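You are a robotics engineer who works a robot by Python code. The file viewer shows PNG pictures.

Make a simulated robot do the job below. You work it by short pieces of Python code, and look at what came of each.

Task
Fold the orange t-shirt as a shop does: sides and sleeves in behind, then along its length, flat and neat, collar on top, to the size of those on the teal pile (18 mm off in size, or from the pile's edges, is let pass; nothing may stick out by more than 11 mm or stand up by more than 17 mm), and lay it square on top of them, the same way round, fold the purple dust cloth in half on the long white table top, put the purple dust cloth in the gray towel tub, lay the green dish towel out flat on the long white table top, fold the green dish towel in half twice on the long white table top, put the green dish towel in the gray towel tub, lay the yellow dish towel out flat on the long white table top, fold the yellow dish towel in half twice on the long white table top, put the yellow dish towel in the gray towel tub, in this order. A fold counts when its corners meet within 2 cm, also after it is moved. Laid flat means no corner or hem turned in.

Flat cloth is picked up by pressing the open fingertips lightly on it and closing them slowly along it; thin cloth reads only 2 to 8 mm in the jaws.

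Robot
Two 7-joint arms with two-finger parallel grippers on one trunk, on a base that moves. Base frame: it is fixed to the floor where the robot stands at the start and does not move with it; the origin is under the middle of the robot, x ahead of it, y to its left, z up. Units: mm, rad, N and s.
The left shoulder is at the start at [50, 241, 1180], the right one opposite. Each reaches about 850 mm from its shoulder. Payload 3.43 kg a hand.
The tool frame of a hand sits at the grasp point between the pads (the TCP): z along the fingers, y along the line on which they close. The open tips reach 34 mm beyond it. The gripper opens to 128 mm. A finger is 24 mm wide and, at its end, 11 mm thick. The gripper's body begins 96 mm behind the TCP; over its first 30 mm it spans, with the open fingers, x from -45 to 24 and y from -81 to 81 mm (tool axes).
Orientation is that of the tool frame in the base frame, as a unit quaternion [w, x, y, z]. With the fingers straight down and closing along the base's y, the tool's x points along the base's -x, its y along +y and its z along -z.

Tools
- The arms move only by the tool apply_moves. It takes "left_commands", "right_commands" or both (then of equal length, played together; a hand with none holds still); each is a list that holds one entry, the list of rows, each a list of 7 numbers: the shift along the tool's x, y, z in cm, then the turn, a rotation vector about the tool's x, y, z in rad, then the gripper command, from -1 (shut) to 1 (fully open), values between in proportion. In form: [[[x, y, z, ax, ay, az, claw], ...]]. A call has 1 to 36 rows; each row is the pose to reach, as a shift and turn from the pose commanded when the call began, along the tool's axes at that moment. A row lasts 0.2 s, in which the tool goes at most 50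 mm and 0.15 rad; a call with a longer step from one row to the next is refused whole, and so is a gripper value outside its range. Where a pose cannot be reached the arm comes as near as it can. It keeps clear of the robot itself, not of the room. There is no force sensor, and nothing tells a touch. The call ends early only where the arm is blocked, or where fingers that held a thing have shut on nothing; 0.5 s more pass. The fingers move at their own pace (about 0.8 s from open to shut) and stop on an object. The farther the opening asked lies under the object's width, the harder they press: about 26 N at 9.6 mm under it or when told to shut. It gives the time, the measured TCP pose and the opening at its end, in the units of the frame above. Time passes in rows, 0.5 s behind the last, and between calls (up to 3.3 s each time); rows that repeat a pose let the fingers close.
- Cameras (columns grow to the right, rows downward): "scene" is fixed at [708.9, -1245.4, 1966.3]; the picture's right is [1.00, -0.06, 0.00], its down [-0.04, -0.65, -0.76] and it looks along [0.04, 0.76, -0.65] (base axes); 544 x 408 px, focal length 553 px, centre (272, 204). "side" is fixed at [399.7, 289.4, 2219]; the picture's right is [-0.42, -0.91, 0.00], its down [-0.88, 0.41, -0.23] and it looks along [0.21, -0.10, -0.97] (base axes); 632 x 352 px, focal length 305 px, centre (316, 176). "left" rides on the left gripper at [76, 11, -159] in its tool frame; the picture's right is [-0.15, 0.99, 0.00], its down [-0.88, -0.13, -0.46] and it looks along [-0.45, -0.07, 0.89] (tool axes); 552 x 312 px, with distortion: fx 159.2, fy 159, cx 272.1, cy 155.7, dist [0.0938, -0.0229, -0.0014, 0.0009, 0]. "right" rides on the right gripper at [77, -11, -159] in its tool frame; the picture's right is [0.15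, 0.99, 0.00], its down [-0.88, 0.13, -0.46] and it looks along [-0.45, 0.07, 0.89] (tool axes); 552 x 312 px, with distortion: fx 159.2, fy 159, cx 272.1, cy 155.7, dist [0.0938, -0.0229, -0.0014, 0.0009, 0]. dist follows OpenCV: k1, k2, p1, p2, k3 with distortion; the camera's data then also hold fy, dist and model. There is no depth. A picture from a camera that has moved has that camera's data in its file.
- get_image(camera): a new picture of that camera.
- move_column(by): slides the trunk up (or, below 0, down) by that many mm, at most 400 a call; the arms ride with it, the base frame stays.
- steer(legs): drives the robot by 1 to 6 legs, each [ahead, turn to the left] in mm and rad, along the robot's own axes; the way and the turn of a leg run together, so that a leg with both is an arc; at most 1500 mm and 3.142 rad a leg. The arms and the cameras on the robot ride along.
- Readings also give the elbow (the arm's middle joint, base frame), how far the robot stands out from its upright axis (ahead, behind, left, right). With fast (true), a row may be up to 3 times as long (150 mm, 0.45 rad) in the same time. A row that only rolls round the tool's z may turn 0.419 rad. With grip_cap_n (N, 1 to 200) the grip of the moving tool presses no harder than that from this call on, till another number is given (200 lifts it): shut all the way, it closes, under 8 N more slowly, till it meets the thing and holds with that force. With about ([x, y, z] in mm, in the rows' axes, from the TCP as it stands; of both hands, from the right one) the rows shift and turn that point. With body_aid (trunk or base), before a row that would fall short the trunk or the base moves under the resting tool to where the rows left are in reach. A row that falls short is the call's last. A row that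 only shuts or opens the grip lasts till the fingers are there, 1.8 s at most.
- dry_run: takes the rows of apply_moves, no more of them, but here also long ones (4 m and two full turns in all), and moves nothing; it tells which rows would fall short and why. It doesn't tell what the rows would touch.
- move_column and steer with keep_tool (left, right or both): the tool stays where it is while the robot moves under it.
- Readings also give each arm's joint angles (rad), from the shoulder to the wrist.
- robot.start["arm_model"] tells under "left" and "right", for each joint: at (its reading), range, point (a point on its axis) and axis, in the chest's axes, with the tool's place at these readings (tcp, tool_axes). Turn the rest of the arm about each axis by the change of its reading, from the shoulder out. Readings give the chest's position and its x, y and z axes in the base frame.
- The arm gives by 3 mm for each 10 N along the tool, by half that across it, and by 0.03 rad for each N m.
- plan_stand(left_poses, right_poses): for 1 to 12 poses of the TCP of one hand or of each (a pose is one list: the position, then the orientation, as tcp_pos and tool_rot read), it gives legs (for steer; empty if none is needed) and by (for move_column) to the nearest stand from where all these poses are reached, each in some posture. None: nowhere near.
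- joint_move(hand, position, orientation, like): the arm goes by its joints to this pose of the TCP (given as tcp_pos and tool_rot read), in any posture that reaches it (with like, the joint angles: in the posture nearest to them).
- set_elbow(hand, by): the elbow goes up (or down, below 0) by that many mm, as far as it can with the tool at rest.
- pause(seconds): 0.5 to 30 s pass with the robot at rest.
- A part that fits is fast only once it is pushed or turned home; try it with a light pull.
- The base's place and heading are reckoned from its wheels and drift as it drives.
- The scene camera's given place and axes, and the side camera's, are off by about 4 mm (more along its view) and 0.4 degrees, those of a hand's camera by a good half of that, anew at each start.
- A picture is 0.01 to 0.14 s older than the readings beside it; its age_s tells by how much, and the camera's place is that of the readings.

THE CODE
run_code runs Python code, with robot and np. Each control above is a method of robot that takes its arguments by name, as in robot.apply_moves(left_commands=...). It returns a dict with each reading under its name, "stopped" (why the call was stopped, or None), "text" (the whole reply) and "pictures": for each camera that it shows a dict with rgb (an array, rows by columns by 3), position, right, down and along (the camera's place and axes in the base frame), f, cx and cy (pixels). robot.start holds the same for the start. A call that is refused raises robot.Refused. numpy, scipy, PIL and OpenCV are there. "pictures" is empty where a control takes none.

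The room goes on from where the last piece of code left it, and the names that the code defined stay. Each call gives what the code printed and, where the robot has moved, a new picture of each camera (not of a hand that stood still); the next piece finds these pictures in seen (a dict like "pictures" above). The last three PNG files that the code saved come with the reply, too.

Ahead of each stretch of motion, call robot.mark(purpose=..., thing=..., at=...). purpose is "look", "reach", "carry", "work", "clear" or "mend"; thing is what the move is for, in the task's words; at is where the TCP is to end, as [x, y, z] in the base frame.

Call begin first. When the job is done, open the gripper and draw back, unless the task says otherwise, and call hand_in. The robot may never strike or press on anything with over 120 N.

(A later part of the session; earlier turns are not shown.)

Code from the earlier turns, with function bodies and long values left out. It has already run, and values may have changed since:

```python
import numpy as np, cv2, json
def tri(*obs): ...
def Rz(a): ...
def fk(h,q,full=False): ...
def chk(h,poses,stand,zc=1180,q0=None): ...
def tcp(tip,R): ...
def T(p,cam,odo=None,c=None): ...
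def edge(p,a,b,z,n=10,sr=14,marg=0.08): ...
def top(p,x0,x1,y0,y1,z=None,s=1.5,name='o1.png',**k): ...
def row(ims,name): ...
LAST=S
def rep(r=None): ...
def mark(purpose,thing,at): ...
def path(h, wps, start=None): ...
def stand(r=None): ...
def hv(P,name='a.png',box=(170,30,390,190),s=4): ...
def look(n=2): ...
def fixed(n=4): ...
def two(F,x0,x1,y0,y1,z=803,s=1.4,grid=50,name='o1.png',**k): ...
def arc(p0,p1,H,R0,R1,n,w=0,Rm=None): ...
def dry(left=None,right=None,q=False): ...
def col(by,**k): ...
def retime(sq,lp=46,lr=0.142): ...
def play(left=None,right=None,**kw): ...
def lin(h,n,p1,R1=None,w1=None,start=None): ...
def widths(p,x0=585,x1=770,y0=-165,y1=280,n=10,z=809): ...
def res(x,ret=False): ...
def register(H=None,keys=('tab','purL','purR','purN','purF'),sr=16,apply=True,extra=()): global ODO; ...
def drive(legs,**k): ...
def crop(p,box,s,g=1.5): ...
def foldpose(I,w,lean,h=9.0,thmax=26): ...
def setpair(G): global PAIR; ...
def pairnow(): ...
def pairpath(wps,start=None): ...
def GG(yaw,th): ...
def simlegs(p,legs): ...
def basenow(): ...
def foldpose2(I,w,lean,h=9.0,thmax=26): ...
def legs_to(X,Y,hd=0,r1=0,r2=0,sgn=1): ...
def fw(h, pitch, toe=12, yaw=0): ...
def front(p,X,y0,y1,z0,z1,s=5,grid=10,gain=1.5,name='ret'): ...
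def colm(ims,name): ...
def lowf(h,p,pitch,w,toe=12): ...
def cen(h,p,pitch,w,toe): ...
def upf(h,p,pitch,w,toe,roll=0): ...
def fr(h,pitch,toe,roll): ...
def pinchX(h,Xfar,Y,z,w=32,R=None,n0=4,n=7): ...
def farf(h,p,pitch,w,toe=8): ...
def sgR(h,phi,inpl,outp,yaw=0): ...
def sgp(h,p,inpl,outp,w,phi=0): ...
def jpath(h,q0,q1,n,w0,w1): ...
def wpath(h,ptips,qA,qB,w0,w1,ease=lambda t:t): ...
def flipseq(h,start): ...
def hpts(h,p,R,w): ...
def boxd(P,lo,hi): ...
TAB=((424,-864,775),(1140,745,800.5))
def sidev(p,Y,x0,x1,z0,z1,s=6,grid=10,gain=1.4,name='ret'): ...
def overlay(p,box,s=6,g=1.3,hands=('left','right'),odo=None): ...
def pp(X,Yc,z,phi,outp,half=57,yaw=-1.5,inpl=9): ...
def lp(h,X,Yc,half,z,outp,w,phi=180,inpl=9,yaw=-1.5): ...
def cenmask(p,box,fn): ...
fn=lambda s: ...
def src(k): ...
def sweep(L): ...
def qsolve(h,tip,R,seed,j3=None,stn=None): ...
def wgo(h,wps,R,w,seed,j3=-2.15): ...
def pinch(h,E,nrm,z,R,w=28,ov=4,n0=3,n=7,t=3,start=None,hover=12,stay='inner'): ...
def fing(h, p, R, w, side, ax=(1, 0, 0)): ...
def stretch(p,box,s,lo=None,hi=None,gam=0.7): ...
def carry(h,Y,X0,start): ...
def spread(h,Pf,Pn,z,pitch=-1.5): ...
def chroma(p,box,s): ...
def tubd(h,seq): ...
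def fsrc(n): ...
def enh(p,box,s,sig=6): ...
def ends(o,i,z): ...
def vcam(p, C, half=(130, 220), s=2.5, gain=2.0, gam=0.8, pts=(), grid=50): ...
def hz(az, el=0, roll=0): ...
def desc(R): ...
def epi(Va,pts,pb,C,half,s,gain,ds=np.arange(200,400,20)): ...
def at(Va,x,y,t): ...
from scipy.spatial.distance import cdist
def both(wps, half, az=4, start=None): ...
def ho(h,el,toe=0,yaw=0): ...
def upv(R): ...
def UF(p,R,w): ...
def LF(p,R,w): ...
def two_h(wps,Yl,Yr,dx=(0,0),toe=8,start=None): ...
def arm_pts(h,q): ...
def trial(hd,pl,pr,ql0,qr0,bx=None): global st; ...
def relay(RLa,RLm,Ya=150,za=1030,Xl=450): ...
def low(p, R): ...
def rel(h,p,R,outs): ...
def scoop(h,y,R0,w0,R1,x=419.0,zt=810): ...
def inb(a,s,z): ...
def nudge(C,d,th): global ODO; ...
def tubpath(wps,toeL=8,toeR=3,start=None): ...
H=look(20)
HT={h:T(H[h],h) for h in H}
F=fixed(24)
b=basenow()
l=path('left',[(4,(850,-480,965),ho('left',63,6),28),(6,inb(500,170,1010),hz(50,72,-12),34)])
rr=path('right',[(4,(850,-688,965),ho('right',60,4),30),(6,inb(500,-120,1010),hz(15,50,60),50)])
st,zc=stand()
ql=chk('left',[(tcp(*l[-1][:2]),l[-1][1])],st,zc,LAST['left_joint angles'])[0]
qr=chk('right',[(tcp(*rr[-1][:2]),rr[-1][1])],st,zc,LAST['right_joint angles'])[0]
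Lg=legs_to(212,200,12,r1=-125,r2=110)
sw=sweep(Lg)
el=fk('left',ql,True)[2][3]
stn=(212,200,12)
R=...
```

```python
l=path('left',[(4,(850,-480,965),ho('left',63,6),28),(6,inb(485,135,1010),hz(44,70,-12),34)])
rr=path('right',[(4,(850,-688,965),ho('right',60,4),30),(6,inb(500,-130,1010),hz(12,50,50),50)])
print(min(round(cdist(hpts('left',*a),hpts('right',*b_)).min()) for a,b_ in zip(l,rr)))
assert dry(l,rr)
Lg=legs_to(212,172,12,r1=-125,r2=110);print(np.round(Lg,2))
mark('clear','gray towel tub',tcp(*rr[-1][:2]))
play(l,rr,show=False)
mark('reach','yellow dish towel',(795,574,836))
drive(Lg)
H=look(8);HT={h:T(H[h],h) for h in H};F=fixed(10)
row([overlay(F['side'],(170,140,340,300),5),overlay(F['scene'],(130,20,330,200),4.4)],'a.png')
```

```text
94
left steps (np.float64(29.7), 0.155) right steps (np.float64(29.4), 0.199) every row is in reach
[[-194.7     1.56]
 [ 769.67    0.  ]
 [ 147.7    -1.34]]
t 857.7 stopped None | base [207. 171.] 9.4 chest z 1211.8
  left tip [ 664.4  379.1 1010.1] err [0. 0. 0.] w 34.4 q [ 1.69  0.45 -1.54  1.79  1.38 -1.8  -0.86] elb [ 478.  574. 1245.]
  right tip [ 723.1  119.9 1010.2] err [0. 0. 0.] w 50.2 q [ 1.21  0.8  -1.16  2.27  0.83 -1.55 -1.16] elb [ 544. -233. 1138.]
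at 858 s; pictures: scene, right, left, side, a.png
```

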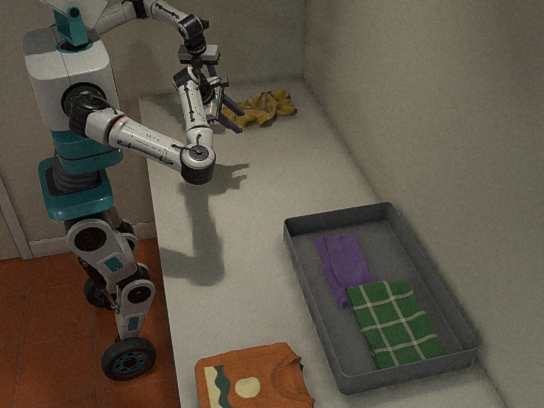

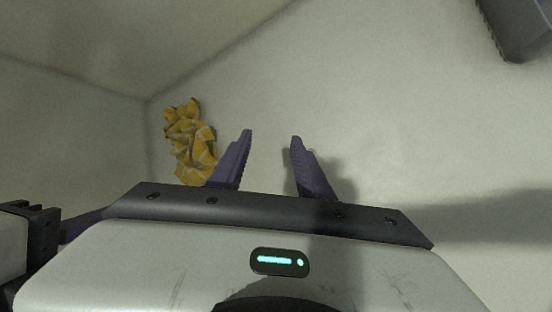

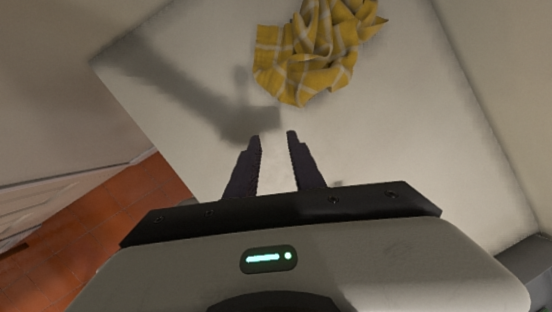

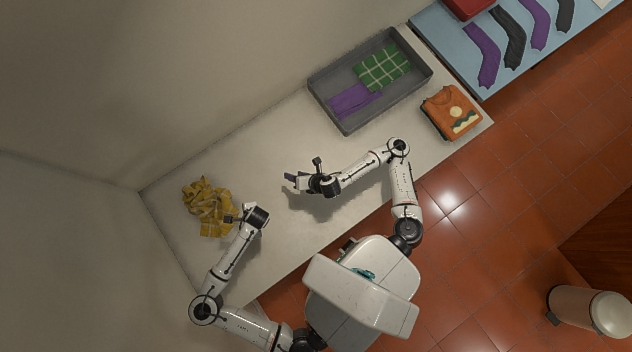

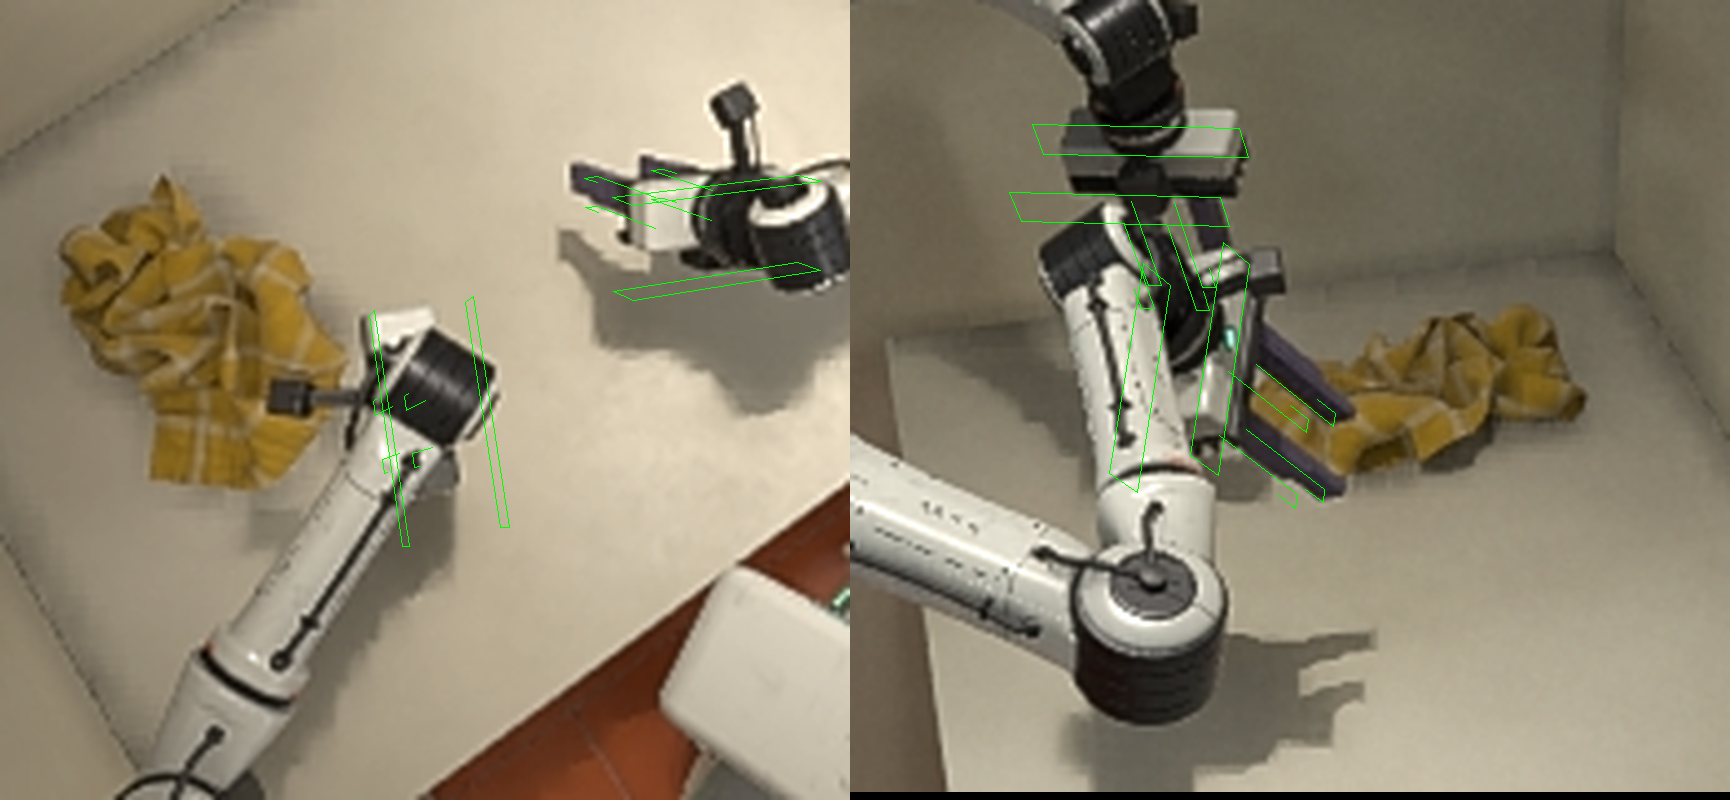

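```python
row([top(p,380,920,330,800,z=801,s=1.9,name='ret',grid=20,gain=1.9) for p in(F['side'],HT['left'])],'a.png')
row([top(p,740,1160,-330,-150,z=880,s=2.2,name='ret',grid=20,gain=1.9) for p in(F['side'],HT['right'])],'b.png')
e=edge(HT['left'],(415,440),(415,720),800.5,n=8,sr=30);print(e[:,:2].round(1).T)
```

```text
[[411.  410.8 411.  410.6 410.4 410.4 409.9 409.8]
 [462.4 496.  529.6 563.2 596.8 630.4 664.  697.6]]
at 858 s; pictures: a.png, b.png
```

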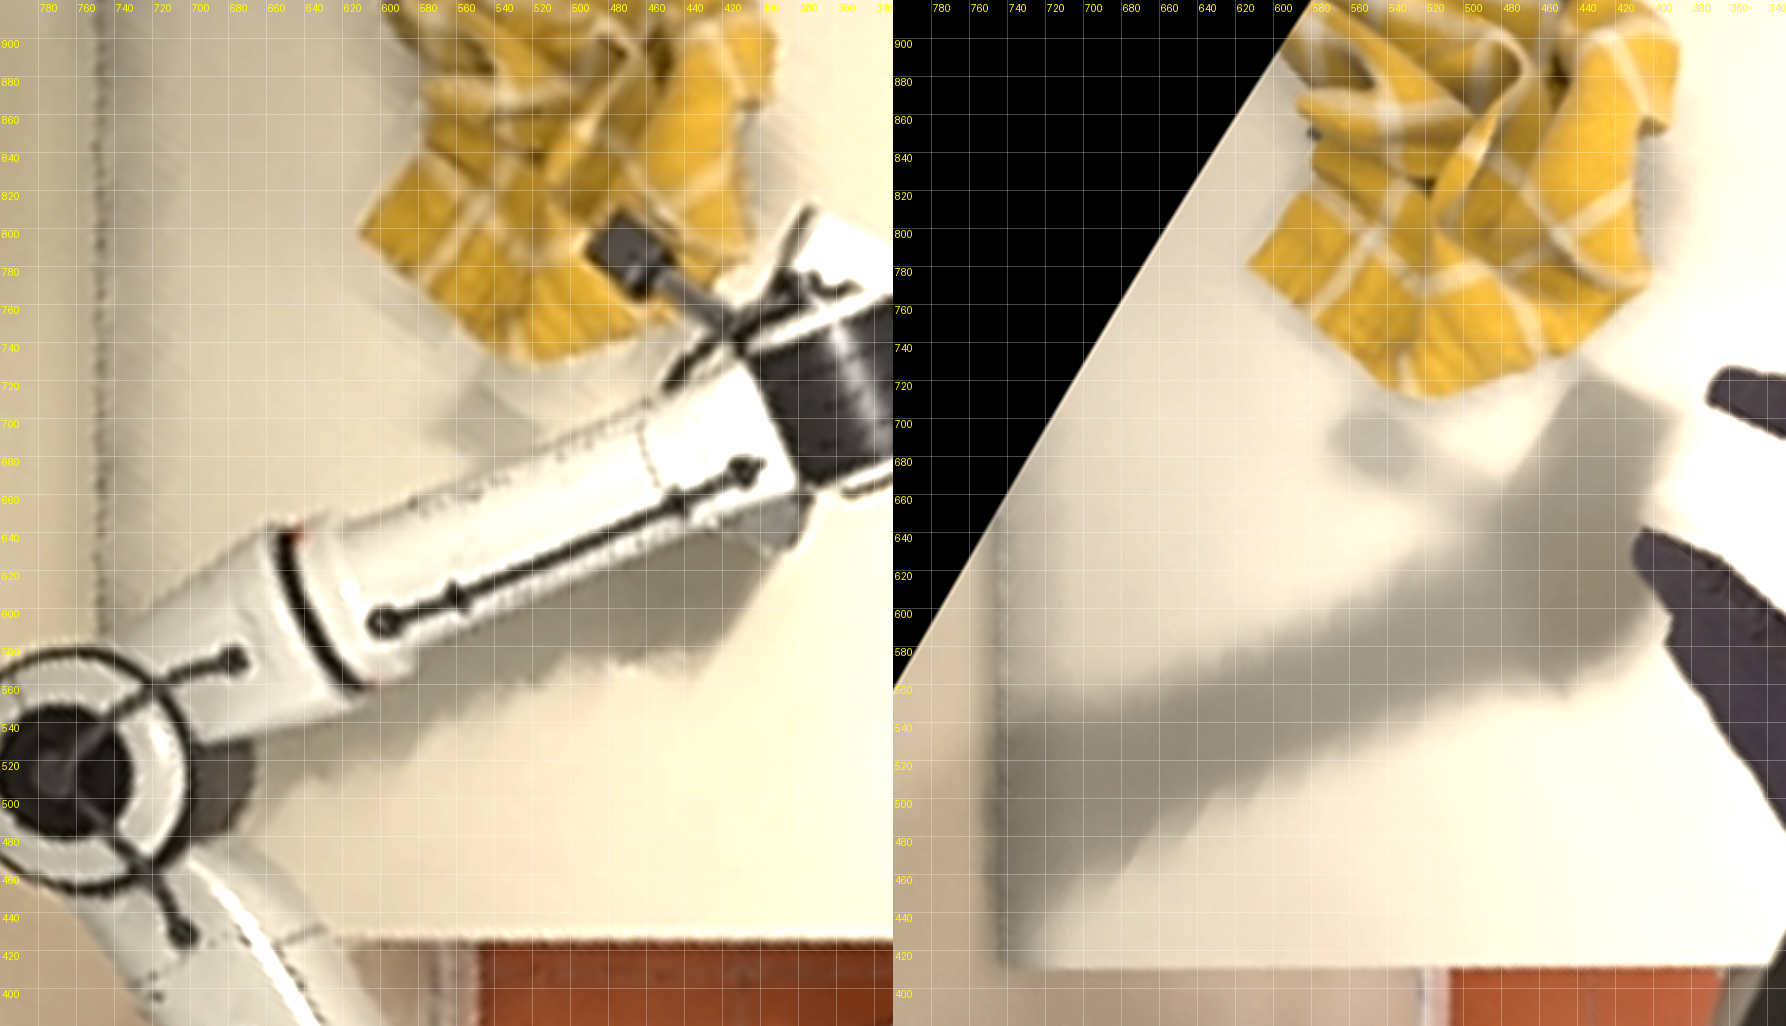

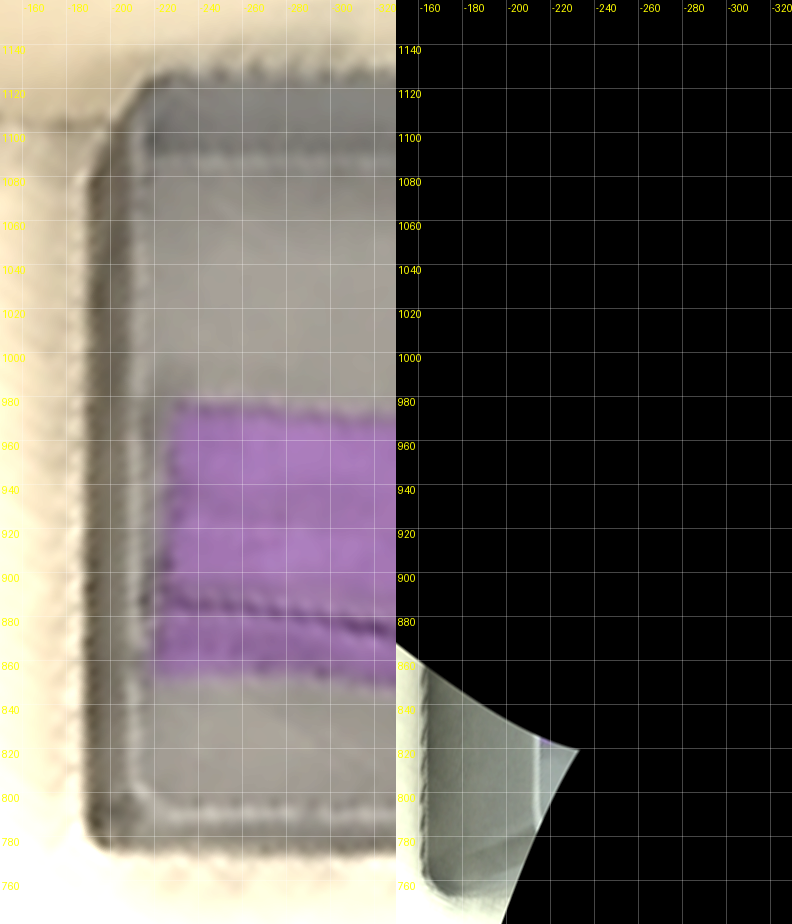

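```python
nudge((600,580),(14.5,-0.5),-0.005);rep()
H=look(14);HT={h:T(H[h],h) for h in H};F=fixed(14)
C=(850,410,825)
V={k:vcam(p,C,half=(90,75),s=5,gain=g) for k,p,g in(('left',HT['left'],1.8),('right',HT['right'],2.0),('side',F['side'],1.7),('scene',F['scene'],2.2))}
row([V[k][0] for k in ('left','right')],'a.png');row([V[k][0] for k in ('side','scene')],'b.png')
```

```text
t 857.7 stopped None | base [219. 173.] 9.1 chest z 1211.8
  left tip [ 677.9  378.3 1010.1] err [0. 0. 0.] w 34.4 q [ 1.69  0.45 -1.54  1.79  1.38 -1.8  -0.86] elb [ 493.  574. 1245.]
  right tip [ 735.3  118.8 1010.2] err [0. 0. 0.] w 50.2 q [ 1.21  0.8  -1.16  2.27  0.83 -1.55 -1.16] elb [ 554. -234. 1138.]
at 858 s; pictures: a.png, b.png
```

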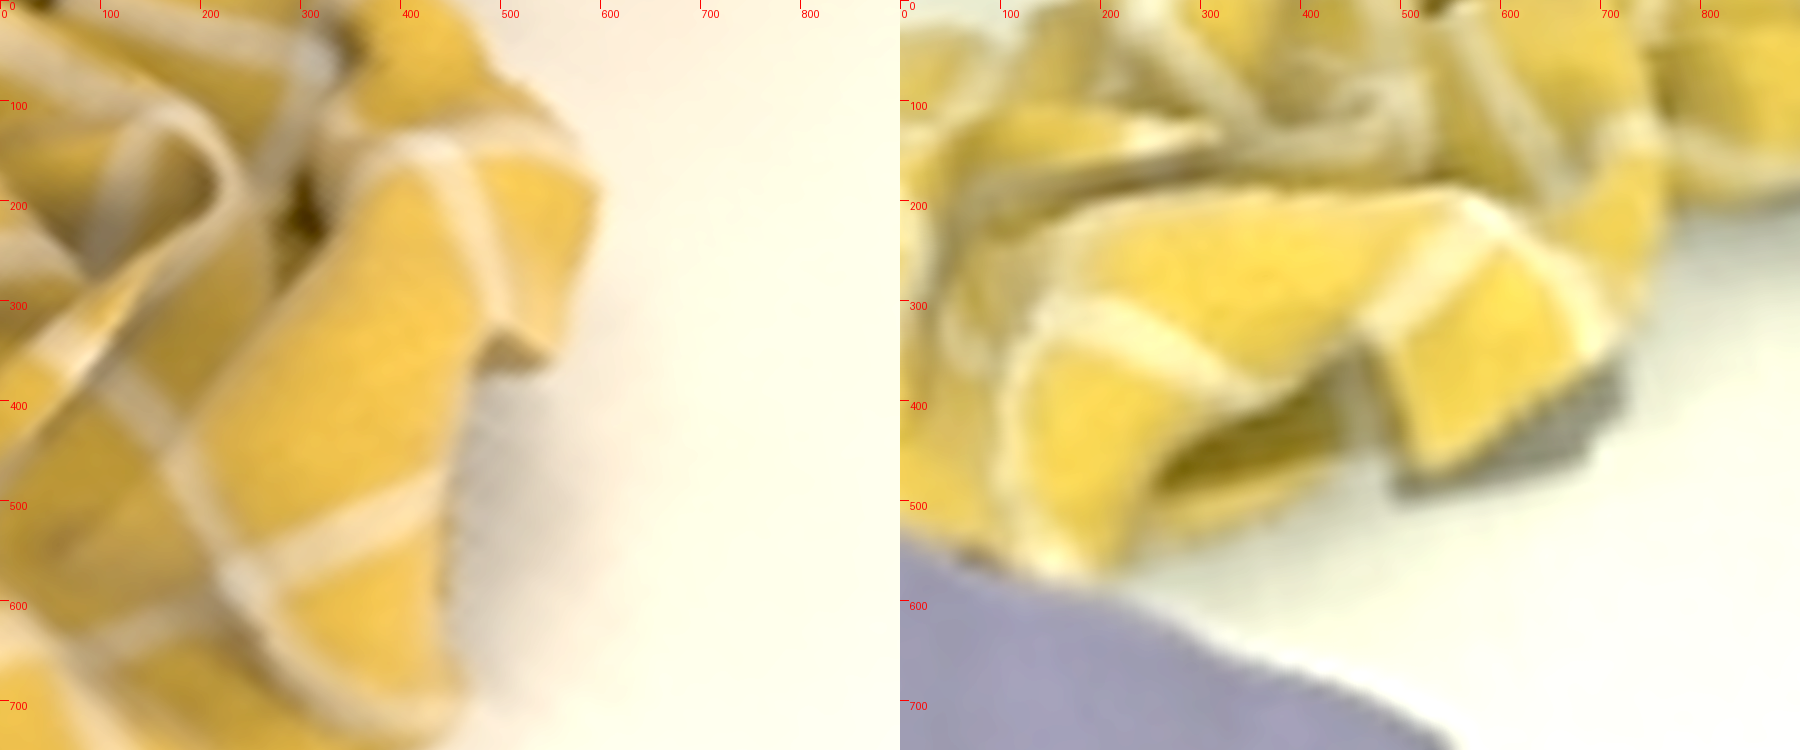

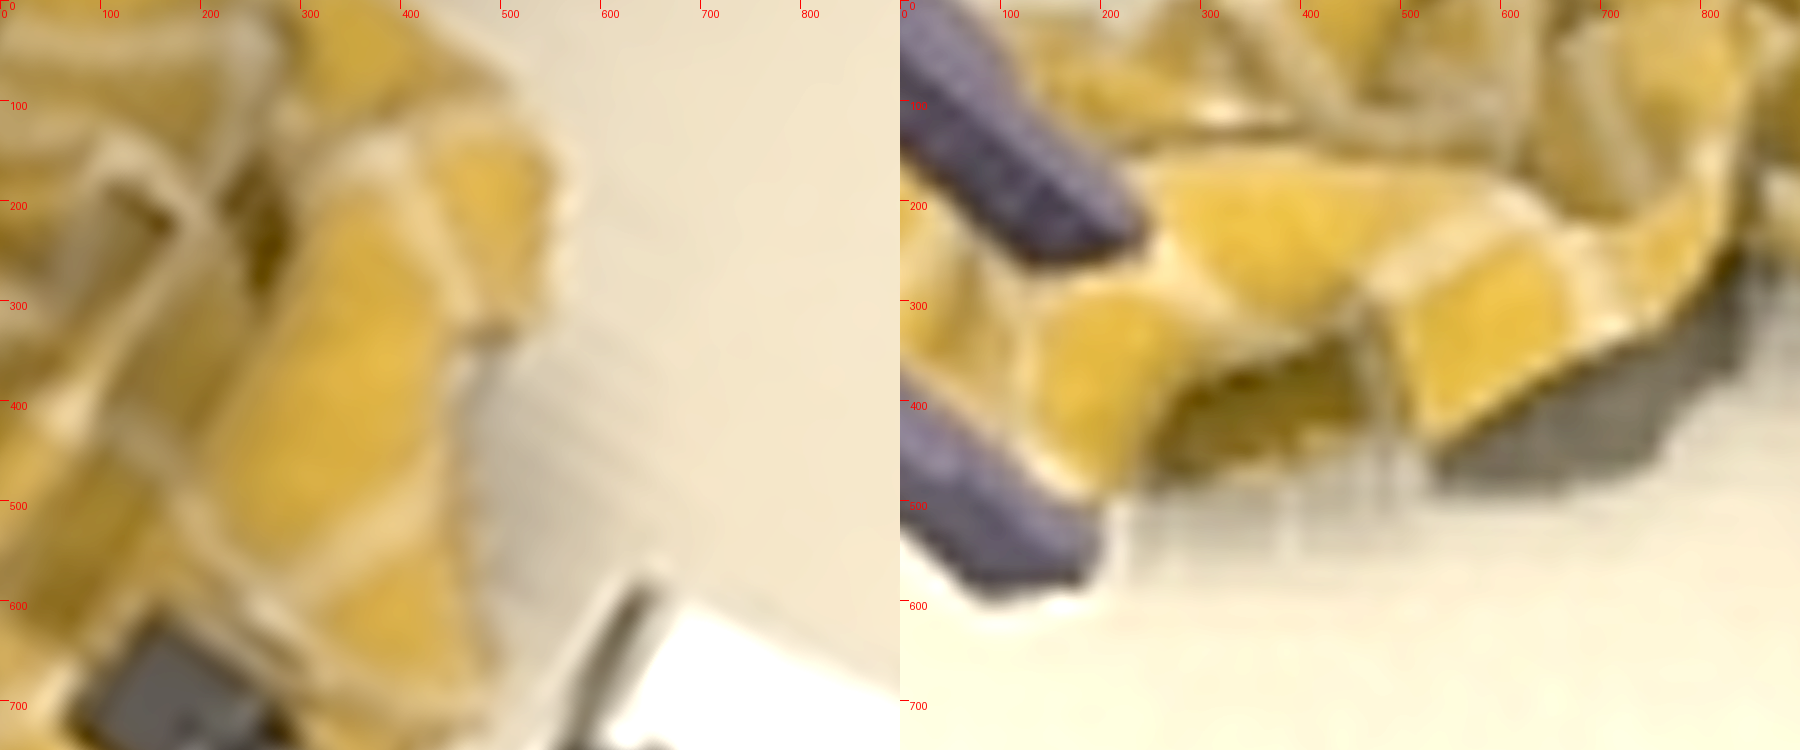

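```python
L_,R_,D_,S_=[V[k][1] for k in('left','right','side','scene')]
P={}
for nm,o in dict(B=(L_(552,368),R_(526,478),S_(535,450)),h1=(L_(500,328),R_(466,335),S_(465,292)),o1=(L_(592,170),R_(703,352),S_(722,332)),x11=(L_(425,150),R_(578,212),S_(620,208)),
   h2=(L_(440,490),R_(355,402)),x21=(L_(245,580),R_(140,310)),foot=(L_(462,700),R_(195,575),S_(205,500))).items():
    P[nm],e=tri(*o);print(nm,P[nm].round(1),e)
u=P['h1']-P['B'];v=P['o1']-P['B'];print(np.linalg.norm(u),np.linalg.norm(v));u/=np.linalg.norm(u);v/=np.linalg.norm(v);n=np.cross(u,v);n/=np.linalg.norm(n);print(u.round(2),v.round(2),u@v,n.round(2))
row([top(HT['left'],740,860,520,640,z=802,s=7,name='ret',grid=10,gain=1.9),top(HT['right'],780,920,360,480,z=802,s=6,name='ret',grid=10,gain=2.2)],'a.png')
```

```text
B [859.5 389.8 814.9] [0.8, 3.9, 4.6]
h1 [849.9 400.1 847.9] [0.9, 3.3, 2.5]
o1 [895.7 386.7 837.9] [2.4, 4.1, 6.4]
x11 [884.8 419.6 851.5] [0.6, 3.4, 2.9]
h2 [826.9 408.7 826.4] [1.9, 1.9]
x21 [797.5 441.8 836.9] [0.9, 0.9]
foot [792.3 399.4 806.4] [3.0, 3.2, 6.0]
35.91906819197573 43.029984517628776
[-0.27  0.29  0.92] [ 0.84 -0.07  0.54] 0.24646281792679808 [ 0.23  0.95 -0.23]
at 858 s; pictures: a.png
```

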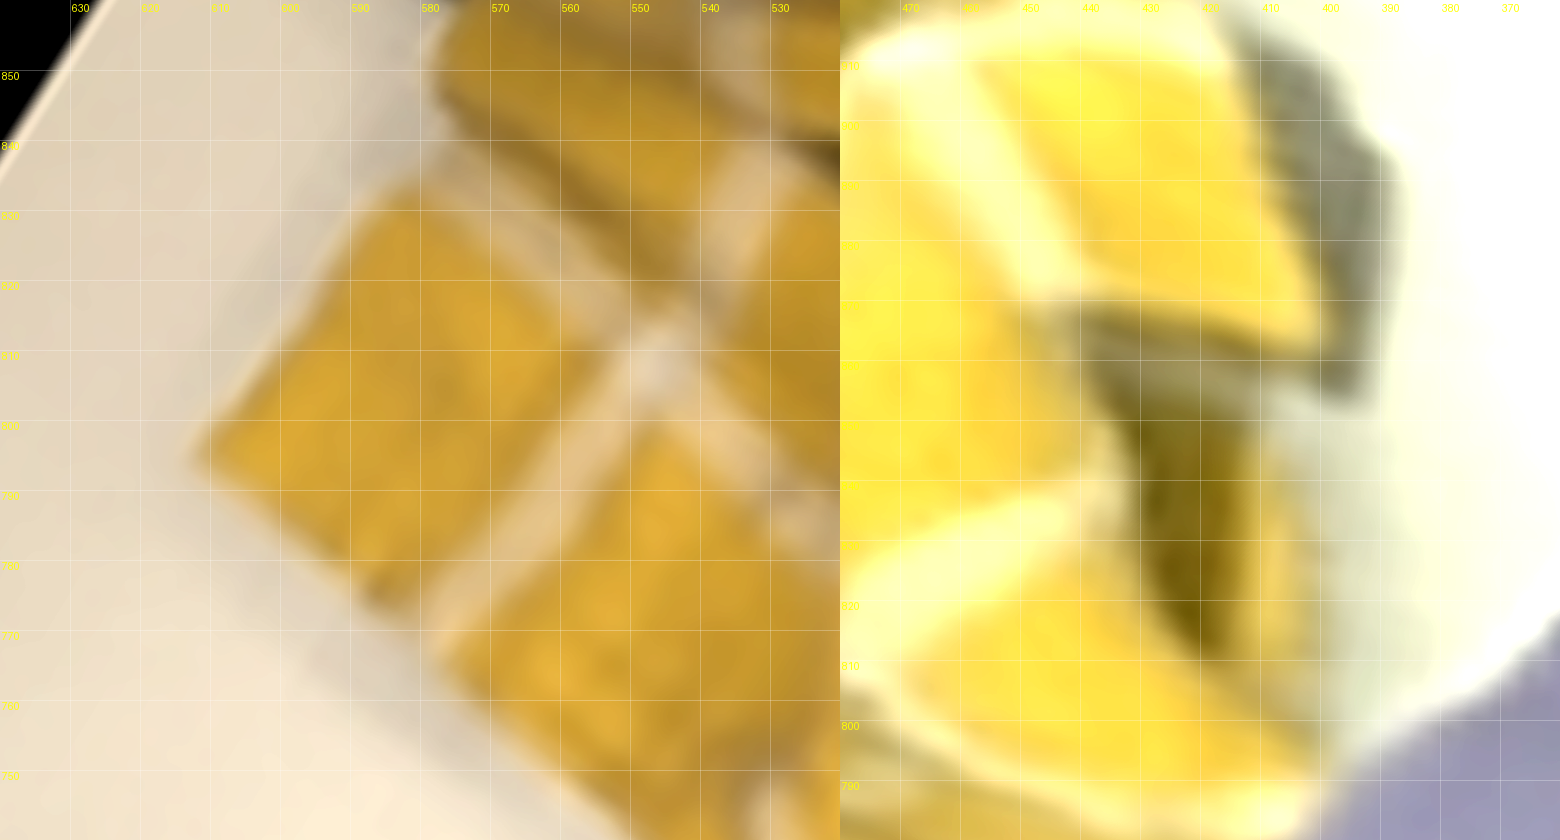

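```python
RA=hz(52,80,0);nA=np.array([0.788,-0.616,0]);EA=np.array([782.7,597.2,0])
RB=hz(32,15,0);tB=np.array([878,398,823.])
cA=EA+nA*(3+17)
l=path('left',[(6,(755,520,930),hz(52,76,-5),34),(6,(cA[0],cA[1],838),RA,34)])
rr=path('right',[(6,(770,270,915),hz(26,32,25),46),(6,tB-62*RB[:,2]+[3,-5,0],RB,40)])
st,zc=stand()
_=chk('left',[(tcp(*x[:2]),x[1]) for x in (l[3],l[7],l[-1],((cA[0],cA[1],802),RA))],st,zc,LAST['left_joint angles'])
_=chk('right',[(tcp(*x[:2]),x[1]) for x in (rr[5],rr[-1],(tB,RB))],st,zc,LAST['right_joint angles'])
print([round(float(boxd(hpts('right',*x),*TAB))) for x in rr+[(tB,RB,40)]],min(round(cdist(hpts('left',*a),hpts('right',*b_)).min()) for a,b_ in zip(l,rr)))
assert dry(l+path('left',[(2,(cA[0],cA[1],802),None,None)],start=l[-1]),rr+path('right',[(2,tB,None,None)],start=rr[-1]))
mark('reach','yellow dish towel corners',tcp((cA[0],cA[1],802),RA))
play(l,rr)
H=look(12);HT={h:T(H[h],h) for h in H};F=fixed(12)
C=(865,400,825)
V={k:vcam(p,C,half=(60,60),s=5.2,gain=g) for k,p,g in(('right',HT['right'],2.0),('side',F['side'],1.7),('scene',F['scene'],2.2))}
row([V[k][0] for k in V],'a.png')
row([top(HT['left'],740,860,530,650,z=802,s=7,name='ret',grid=10,gain=2.2),stretch(H['left'],(200,20,360,190),5,3,140)],'b.png')
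```

```text
left [721. 463. 996.] err 0.0 0.0 q [ 1.61  0.62 -1.59  1.61  1.32 -1.62 -1.27] elb [ 463.  618. 1222.]
left [770. 544. 927.] err 0.0 0.0 q [ 1.49  0.62 -1.62  1.23  1.33 -1.42 -1.7 ] elb [ 463.  618. 1191.]
left [795. 580. 871.] err 0.0 0.0 q [ 1.4   0.52 -1.62  0.9   1.37 -1.3  -1.97] elb [ 478.  593. 1163.]
left [795. 580. 835.] err 0.0 0.0 q [ 1.34  0.49 -1.63  0.82  1.37 -1.24 -2.  ] elb [ 481.  583. 1146.]
right [744. 257. 933.] err 0.0 0.0 q [ 1.08  0.43 -1.56  1.93  0.09 -1.26 -1.31] elb [ 576. -130. 1075.]
right [802. 344. 848.] err 0.0 0.0 q [ 0.99  0.14 -1.78  1.27 -0.51 -0.86 -1.25] elb [ 562.  -45. 1037.]
right [850. 381. 832.] err 0.0 0.0 q [ 0.98 -0.07 -1.76  0.84 -0.59 -0.65 -1.13] elb [ 549.   19. 1037.]
[182, 168, 150, 129, 109, 93, 79, 64, 50, 38, 30, 27, 11] 104
left steps (np.float64(40.9), 0.04) right steps (np.float64(40.3), 0.127) every row is in reach
t 861.2 stopped None | base [220. 173.] 9.1 chest z 1211.2
  left tip [799.3 583.5 838.8] err [ 0.8 -1.4  0.8] w 34.4 q [ 1.4   0.52 -1.6   0.9   1.36 -1.31 -1.97] elb [ 479.  593. 1162.]
  right tip [830.6 361.  839.1] err [ 0.4 -0.3  0.1] w 40.4 q [ 1.    0.14 -1.79  1.28 -0.5  -0.86 -1.25] elb [ 564.  -45. 1039.]
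at 861 s; pictures: scene, right, left, side, a.png, b.png
```

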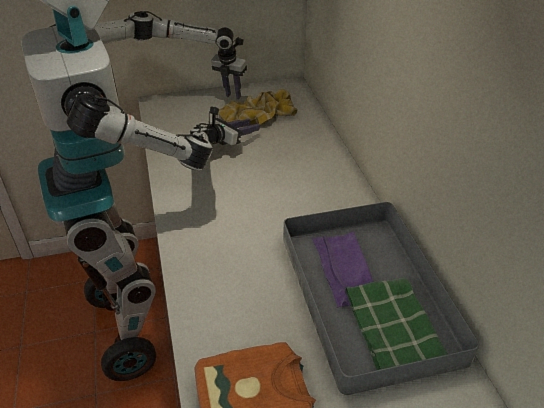

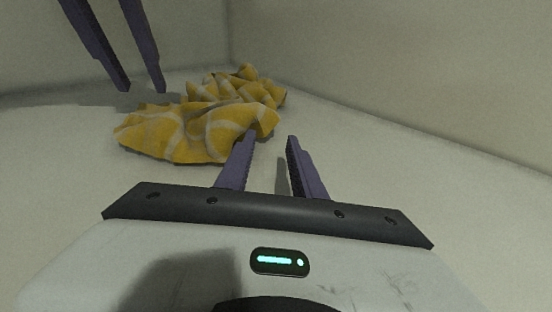

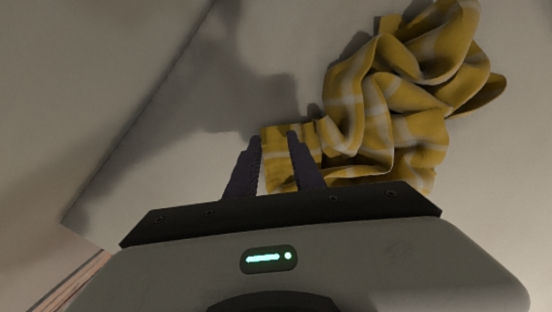

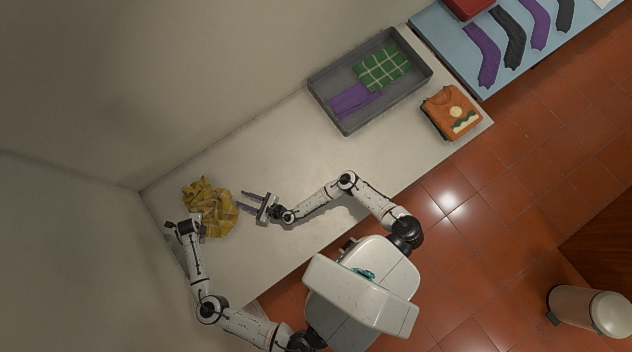

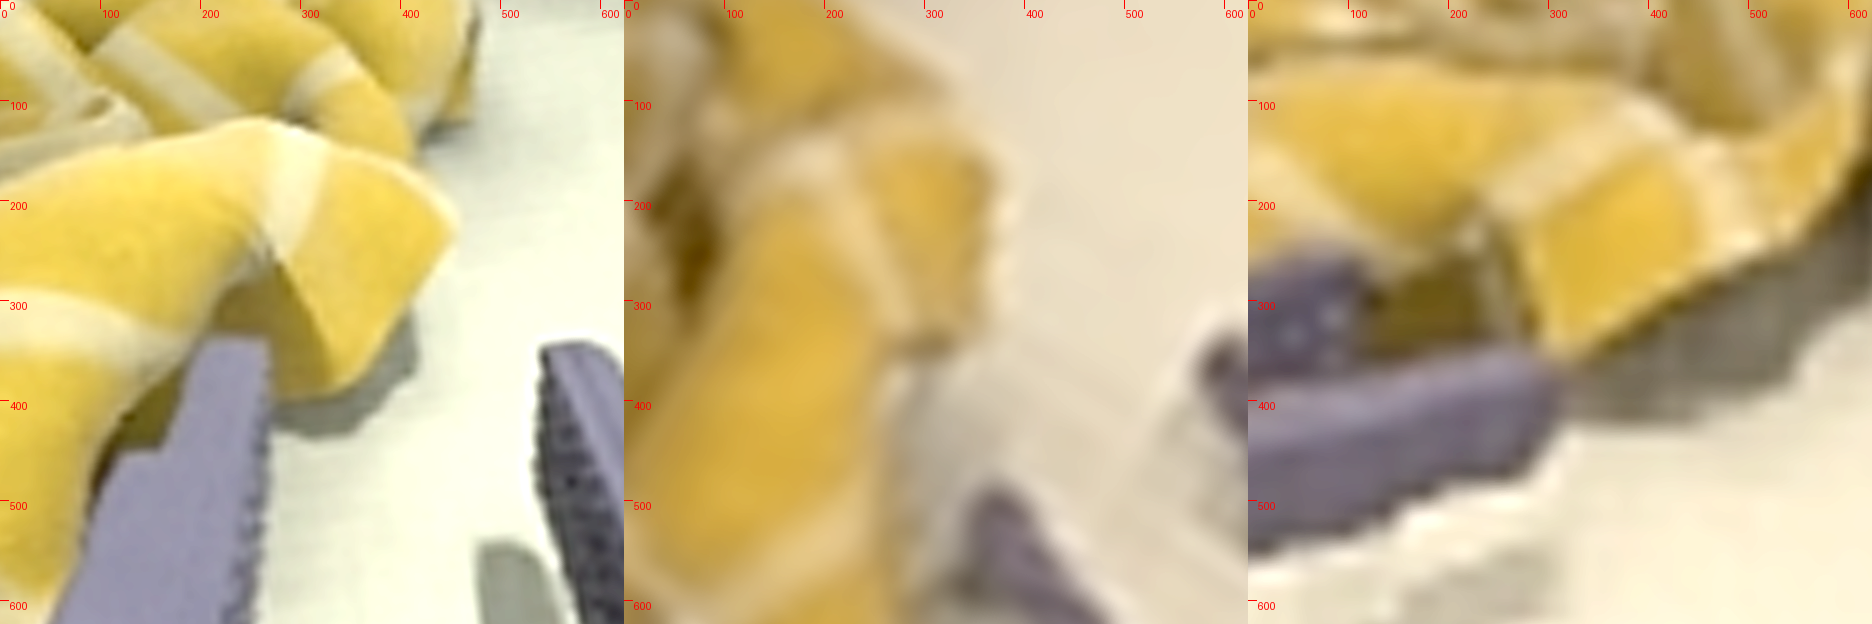

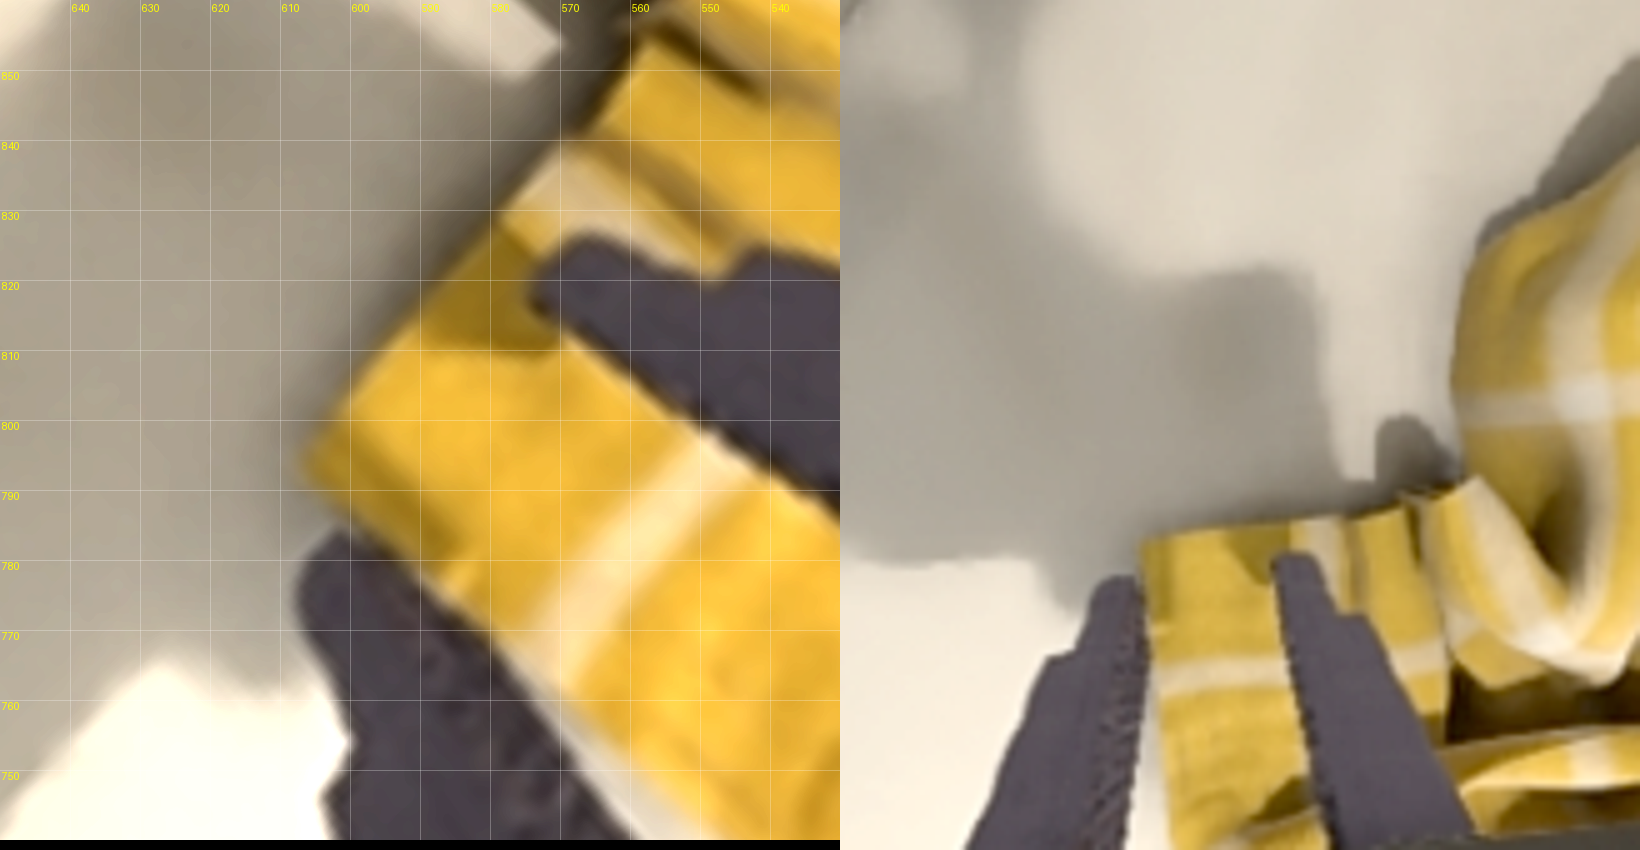

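```python
H=look(30);HT={h:T(H[h],h) for h in H}
row([stretch(H['right'],(215,85,295,150),13,8,110,gam=0.6),stretch(H['right'],(105,55,295,175),4.6,8,120,gam=0.7)],'a.png')
row([stretch(H['left'],(250,0,520,200),5,3,110,gam=0.7)],'b.png')
```

```text
at 861 s; pictures: a.png, b.png
```

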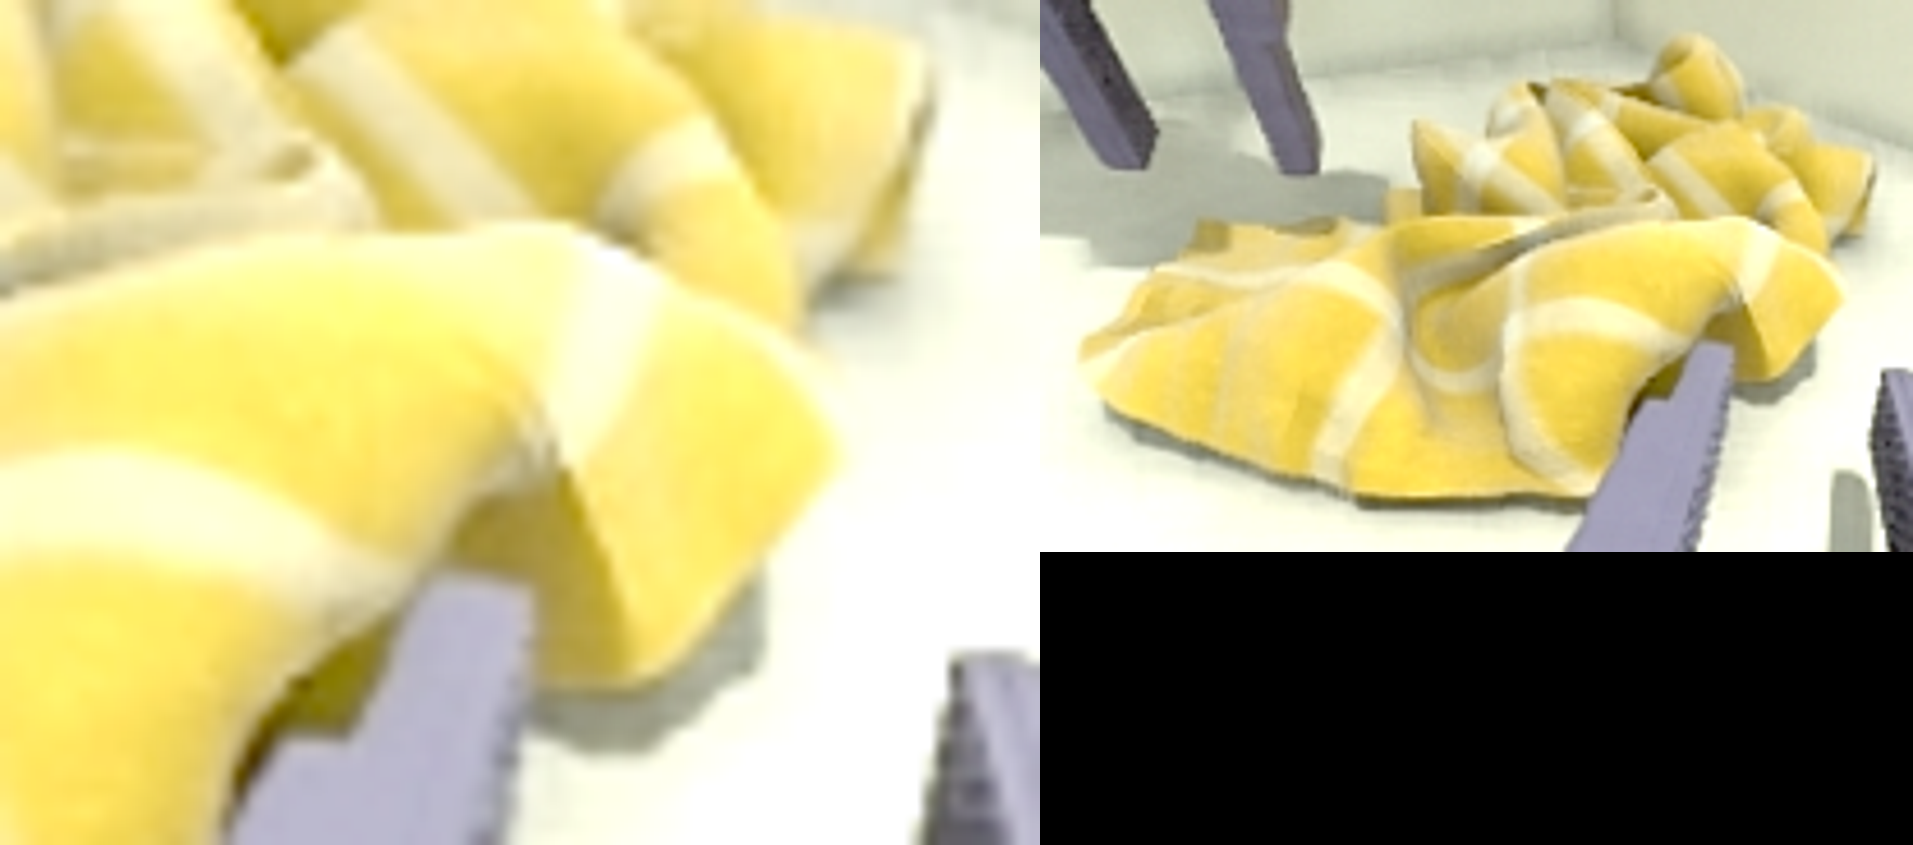

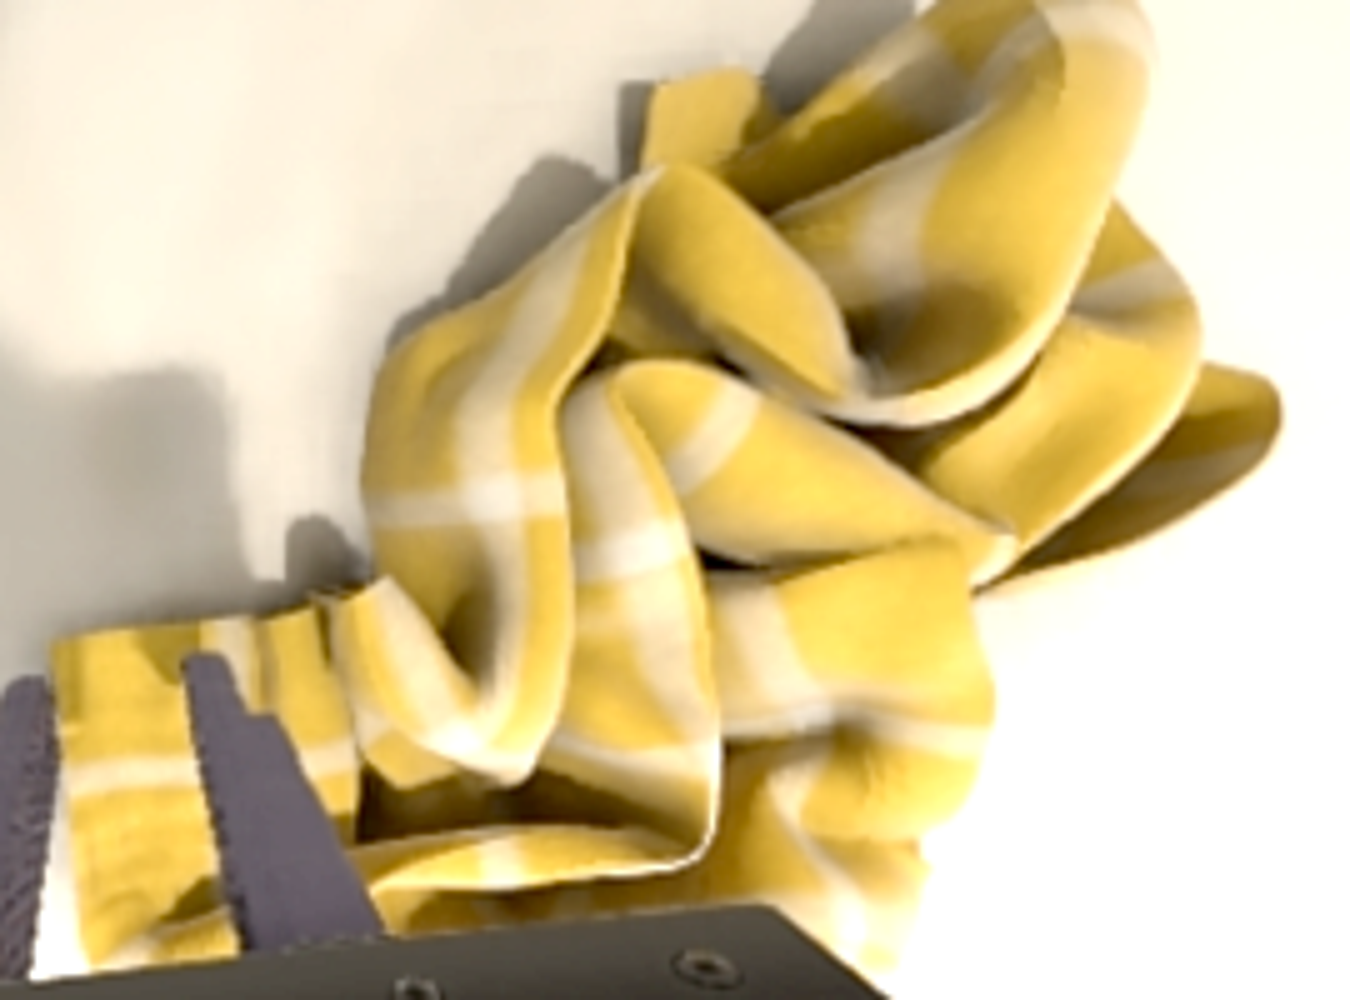

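```python
Aa,e=tri(vcam(HT['left'],(794,608,802),half=(10,10),s=1)[1](10,10),(HT['right'],105+1200/4.6,55+222/4.6));print(Aa.round(1),e)
RA=hz(-39,80,0);nA=np.array([-0.629,-0.777]);EA=np.array([808.8,596.5])+np.array([.777,-.629])*0
l,k=pinch('left',EA,nA,803.0,RA,w=34,ov=3,n0=8,n=9,t=3,hover=22)
rr=path('right',[(5,(790,315,875),hz(28,22,0),46),(len(l)-5,(760,170,960),hz(14,22,0),60)])
st,zc=stand()
_=chk('left',[(tcp(*x[:2]),x[1]) for x in (l[3],l[7],l[-1])],st,zc,LAST['left_joint angles'])
print([round(float(boxd(hpts('left',*x),*TAB)),1) for x in l],max(hpts('left',*x)[:,1].max() for x in l))
print(dry(l,rr))
```

```text
[815.5 445.9 920.7] [163.3, 163.3]
left [791. 582. 868.] err 0.1 0.0 q [ 1.37  0.63 -1.58  0.98  1.45 -1.21 -2.81] elb [ 459.  618. 1160.]
left [792. 585. 858.] err 0.9 0.8 q [ 1.33  0.59 -1.5   0.81  1.57 -1.24 -2.98] elb [ 463.  609. 1148.]
left [782. 573. 837.] err 0.8 0.75 q [ 1.3   0.61 -1.54  0.88  1.57 -1.19 -2.98] elb [ 457.  614. 1141.]
[35.2, 34.6, 33.6, 32.2, 30.4, 28.2, 25.5, 22.4, 10.6, 0.4, 0.5, 0.5, 0.6, 0.6, 0.7, 0.7, 0.8, 0.9, 0.9, 0.9, 0.9] 689.277961726331
left steps (np.float64(11.8), 0.292) right steps (np.float64(18.6), 0.037) left hand would fall short: row 5, 6, 7, 8, 9, 10, 11, 12, 13, 14, 15, 16, 17, 18, 19, 20, 21 (row 5: joint 7 at its end (1 is at the shoulder); short by 1.0 mm and 0.122 rad; another posture of the arm reaches the last pose; with body_aid the robot looks for a place from which the rows are in reach)
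False
at 861 s; pictures: scene, side
```

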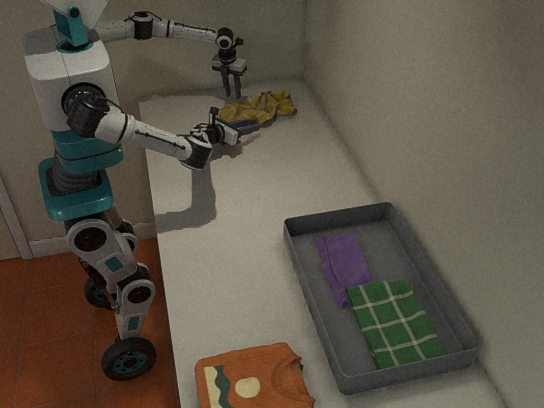

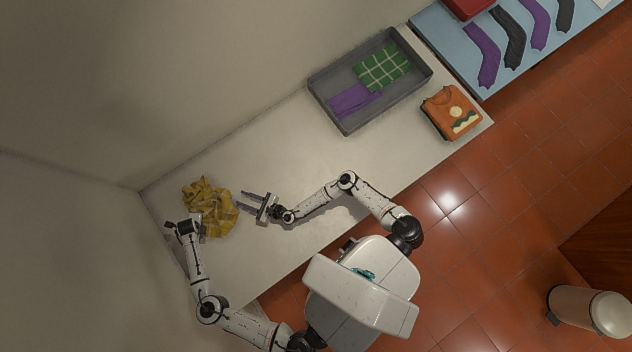

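```python
Aa,e=tri(vcam(HT['left'],(794,607.5,802),half=(10,10),s=1)[1](10,10),(HT['right'],105+160/4.6,55+222/4.6));print(Aa.round(1),e)
RA=hz(-39,80,180)
l,k=pinch('left',EA,nA,803.0,RA,w=34,ov=3,n0=10,n=9,t=3,hover=22)
rr=path('right',[(5,(790,315,875),hz(28,22,0),46),(len(l)-5,(760,170,960),hz(14,22,0),60)])
_=chk('left',[(tcp(*x[:2]),x[1]) for x in (l[3],l[7],l[-1])],st,zc,LAST['left_joint angles'])
print([round(float(boxd(hpts('left',*x),*TAB)),1) for x in l],max(hpts('left',*x)[:,1].max() for x in l))
print(dry(l,rr))
```

```text
[794.2 607.7 804.7] [0.3, 0.3]
left [795. 582. 870.] err 0.0 0.0 q [ 1.37  0.5  -1.54  0.77  1.43 -1.34 -1.56] elb [ 483.  586. 1156.]
left [793. 584. 864.] err 0.0 0.0 q [ 1.32  0.56 -1.45  0.77  1.52 -1.3  -0.81] elb [ 469.  601. 1146.]
left [782. 573. 837.] err 0.0 0.0 q [ 1.26  0.6  -1.45  0.87  1.51 -1.22 -0.6 ] elb [ 456.  611. 1133.]
[35.2, 34.6, 33.9, 33.1, 32.5, 30.6, 28.8, 27.0, 24.9, 22.4, 10.7, 0.4, 0.5, 0.5, 0.6, 0.6, 0.7, 0.7, 0.8, 0.9, 0.9, 0.9, 0.9] 707.0138303060115
left steps (np.float64(11.7), 0.234) right steps (np.float64(18.7), 0.037) every row is in reach
True
at 861 s; pictures: scene, side
```

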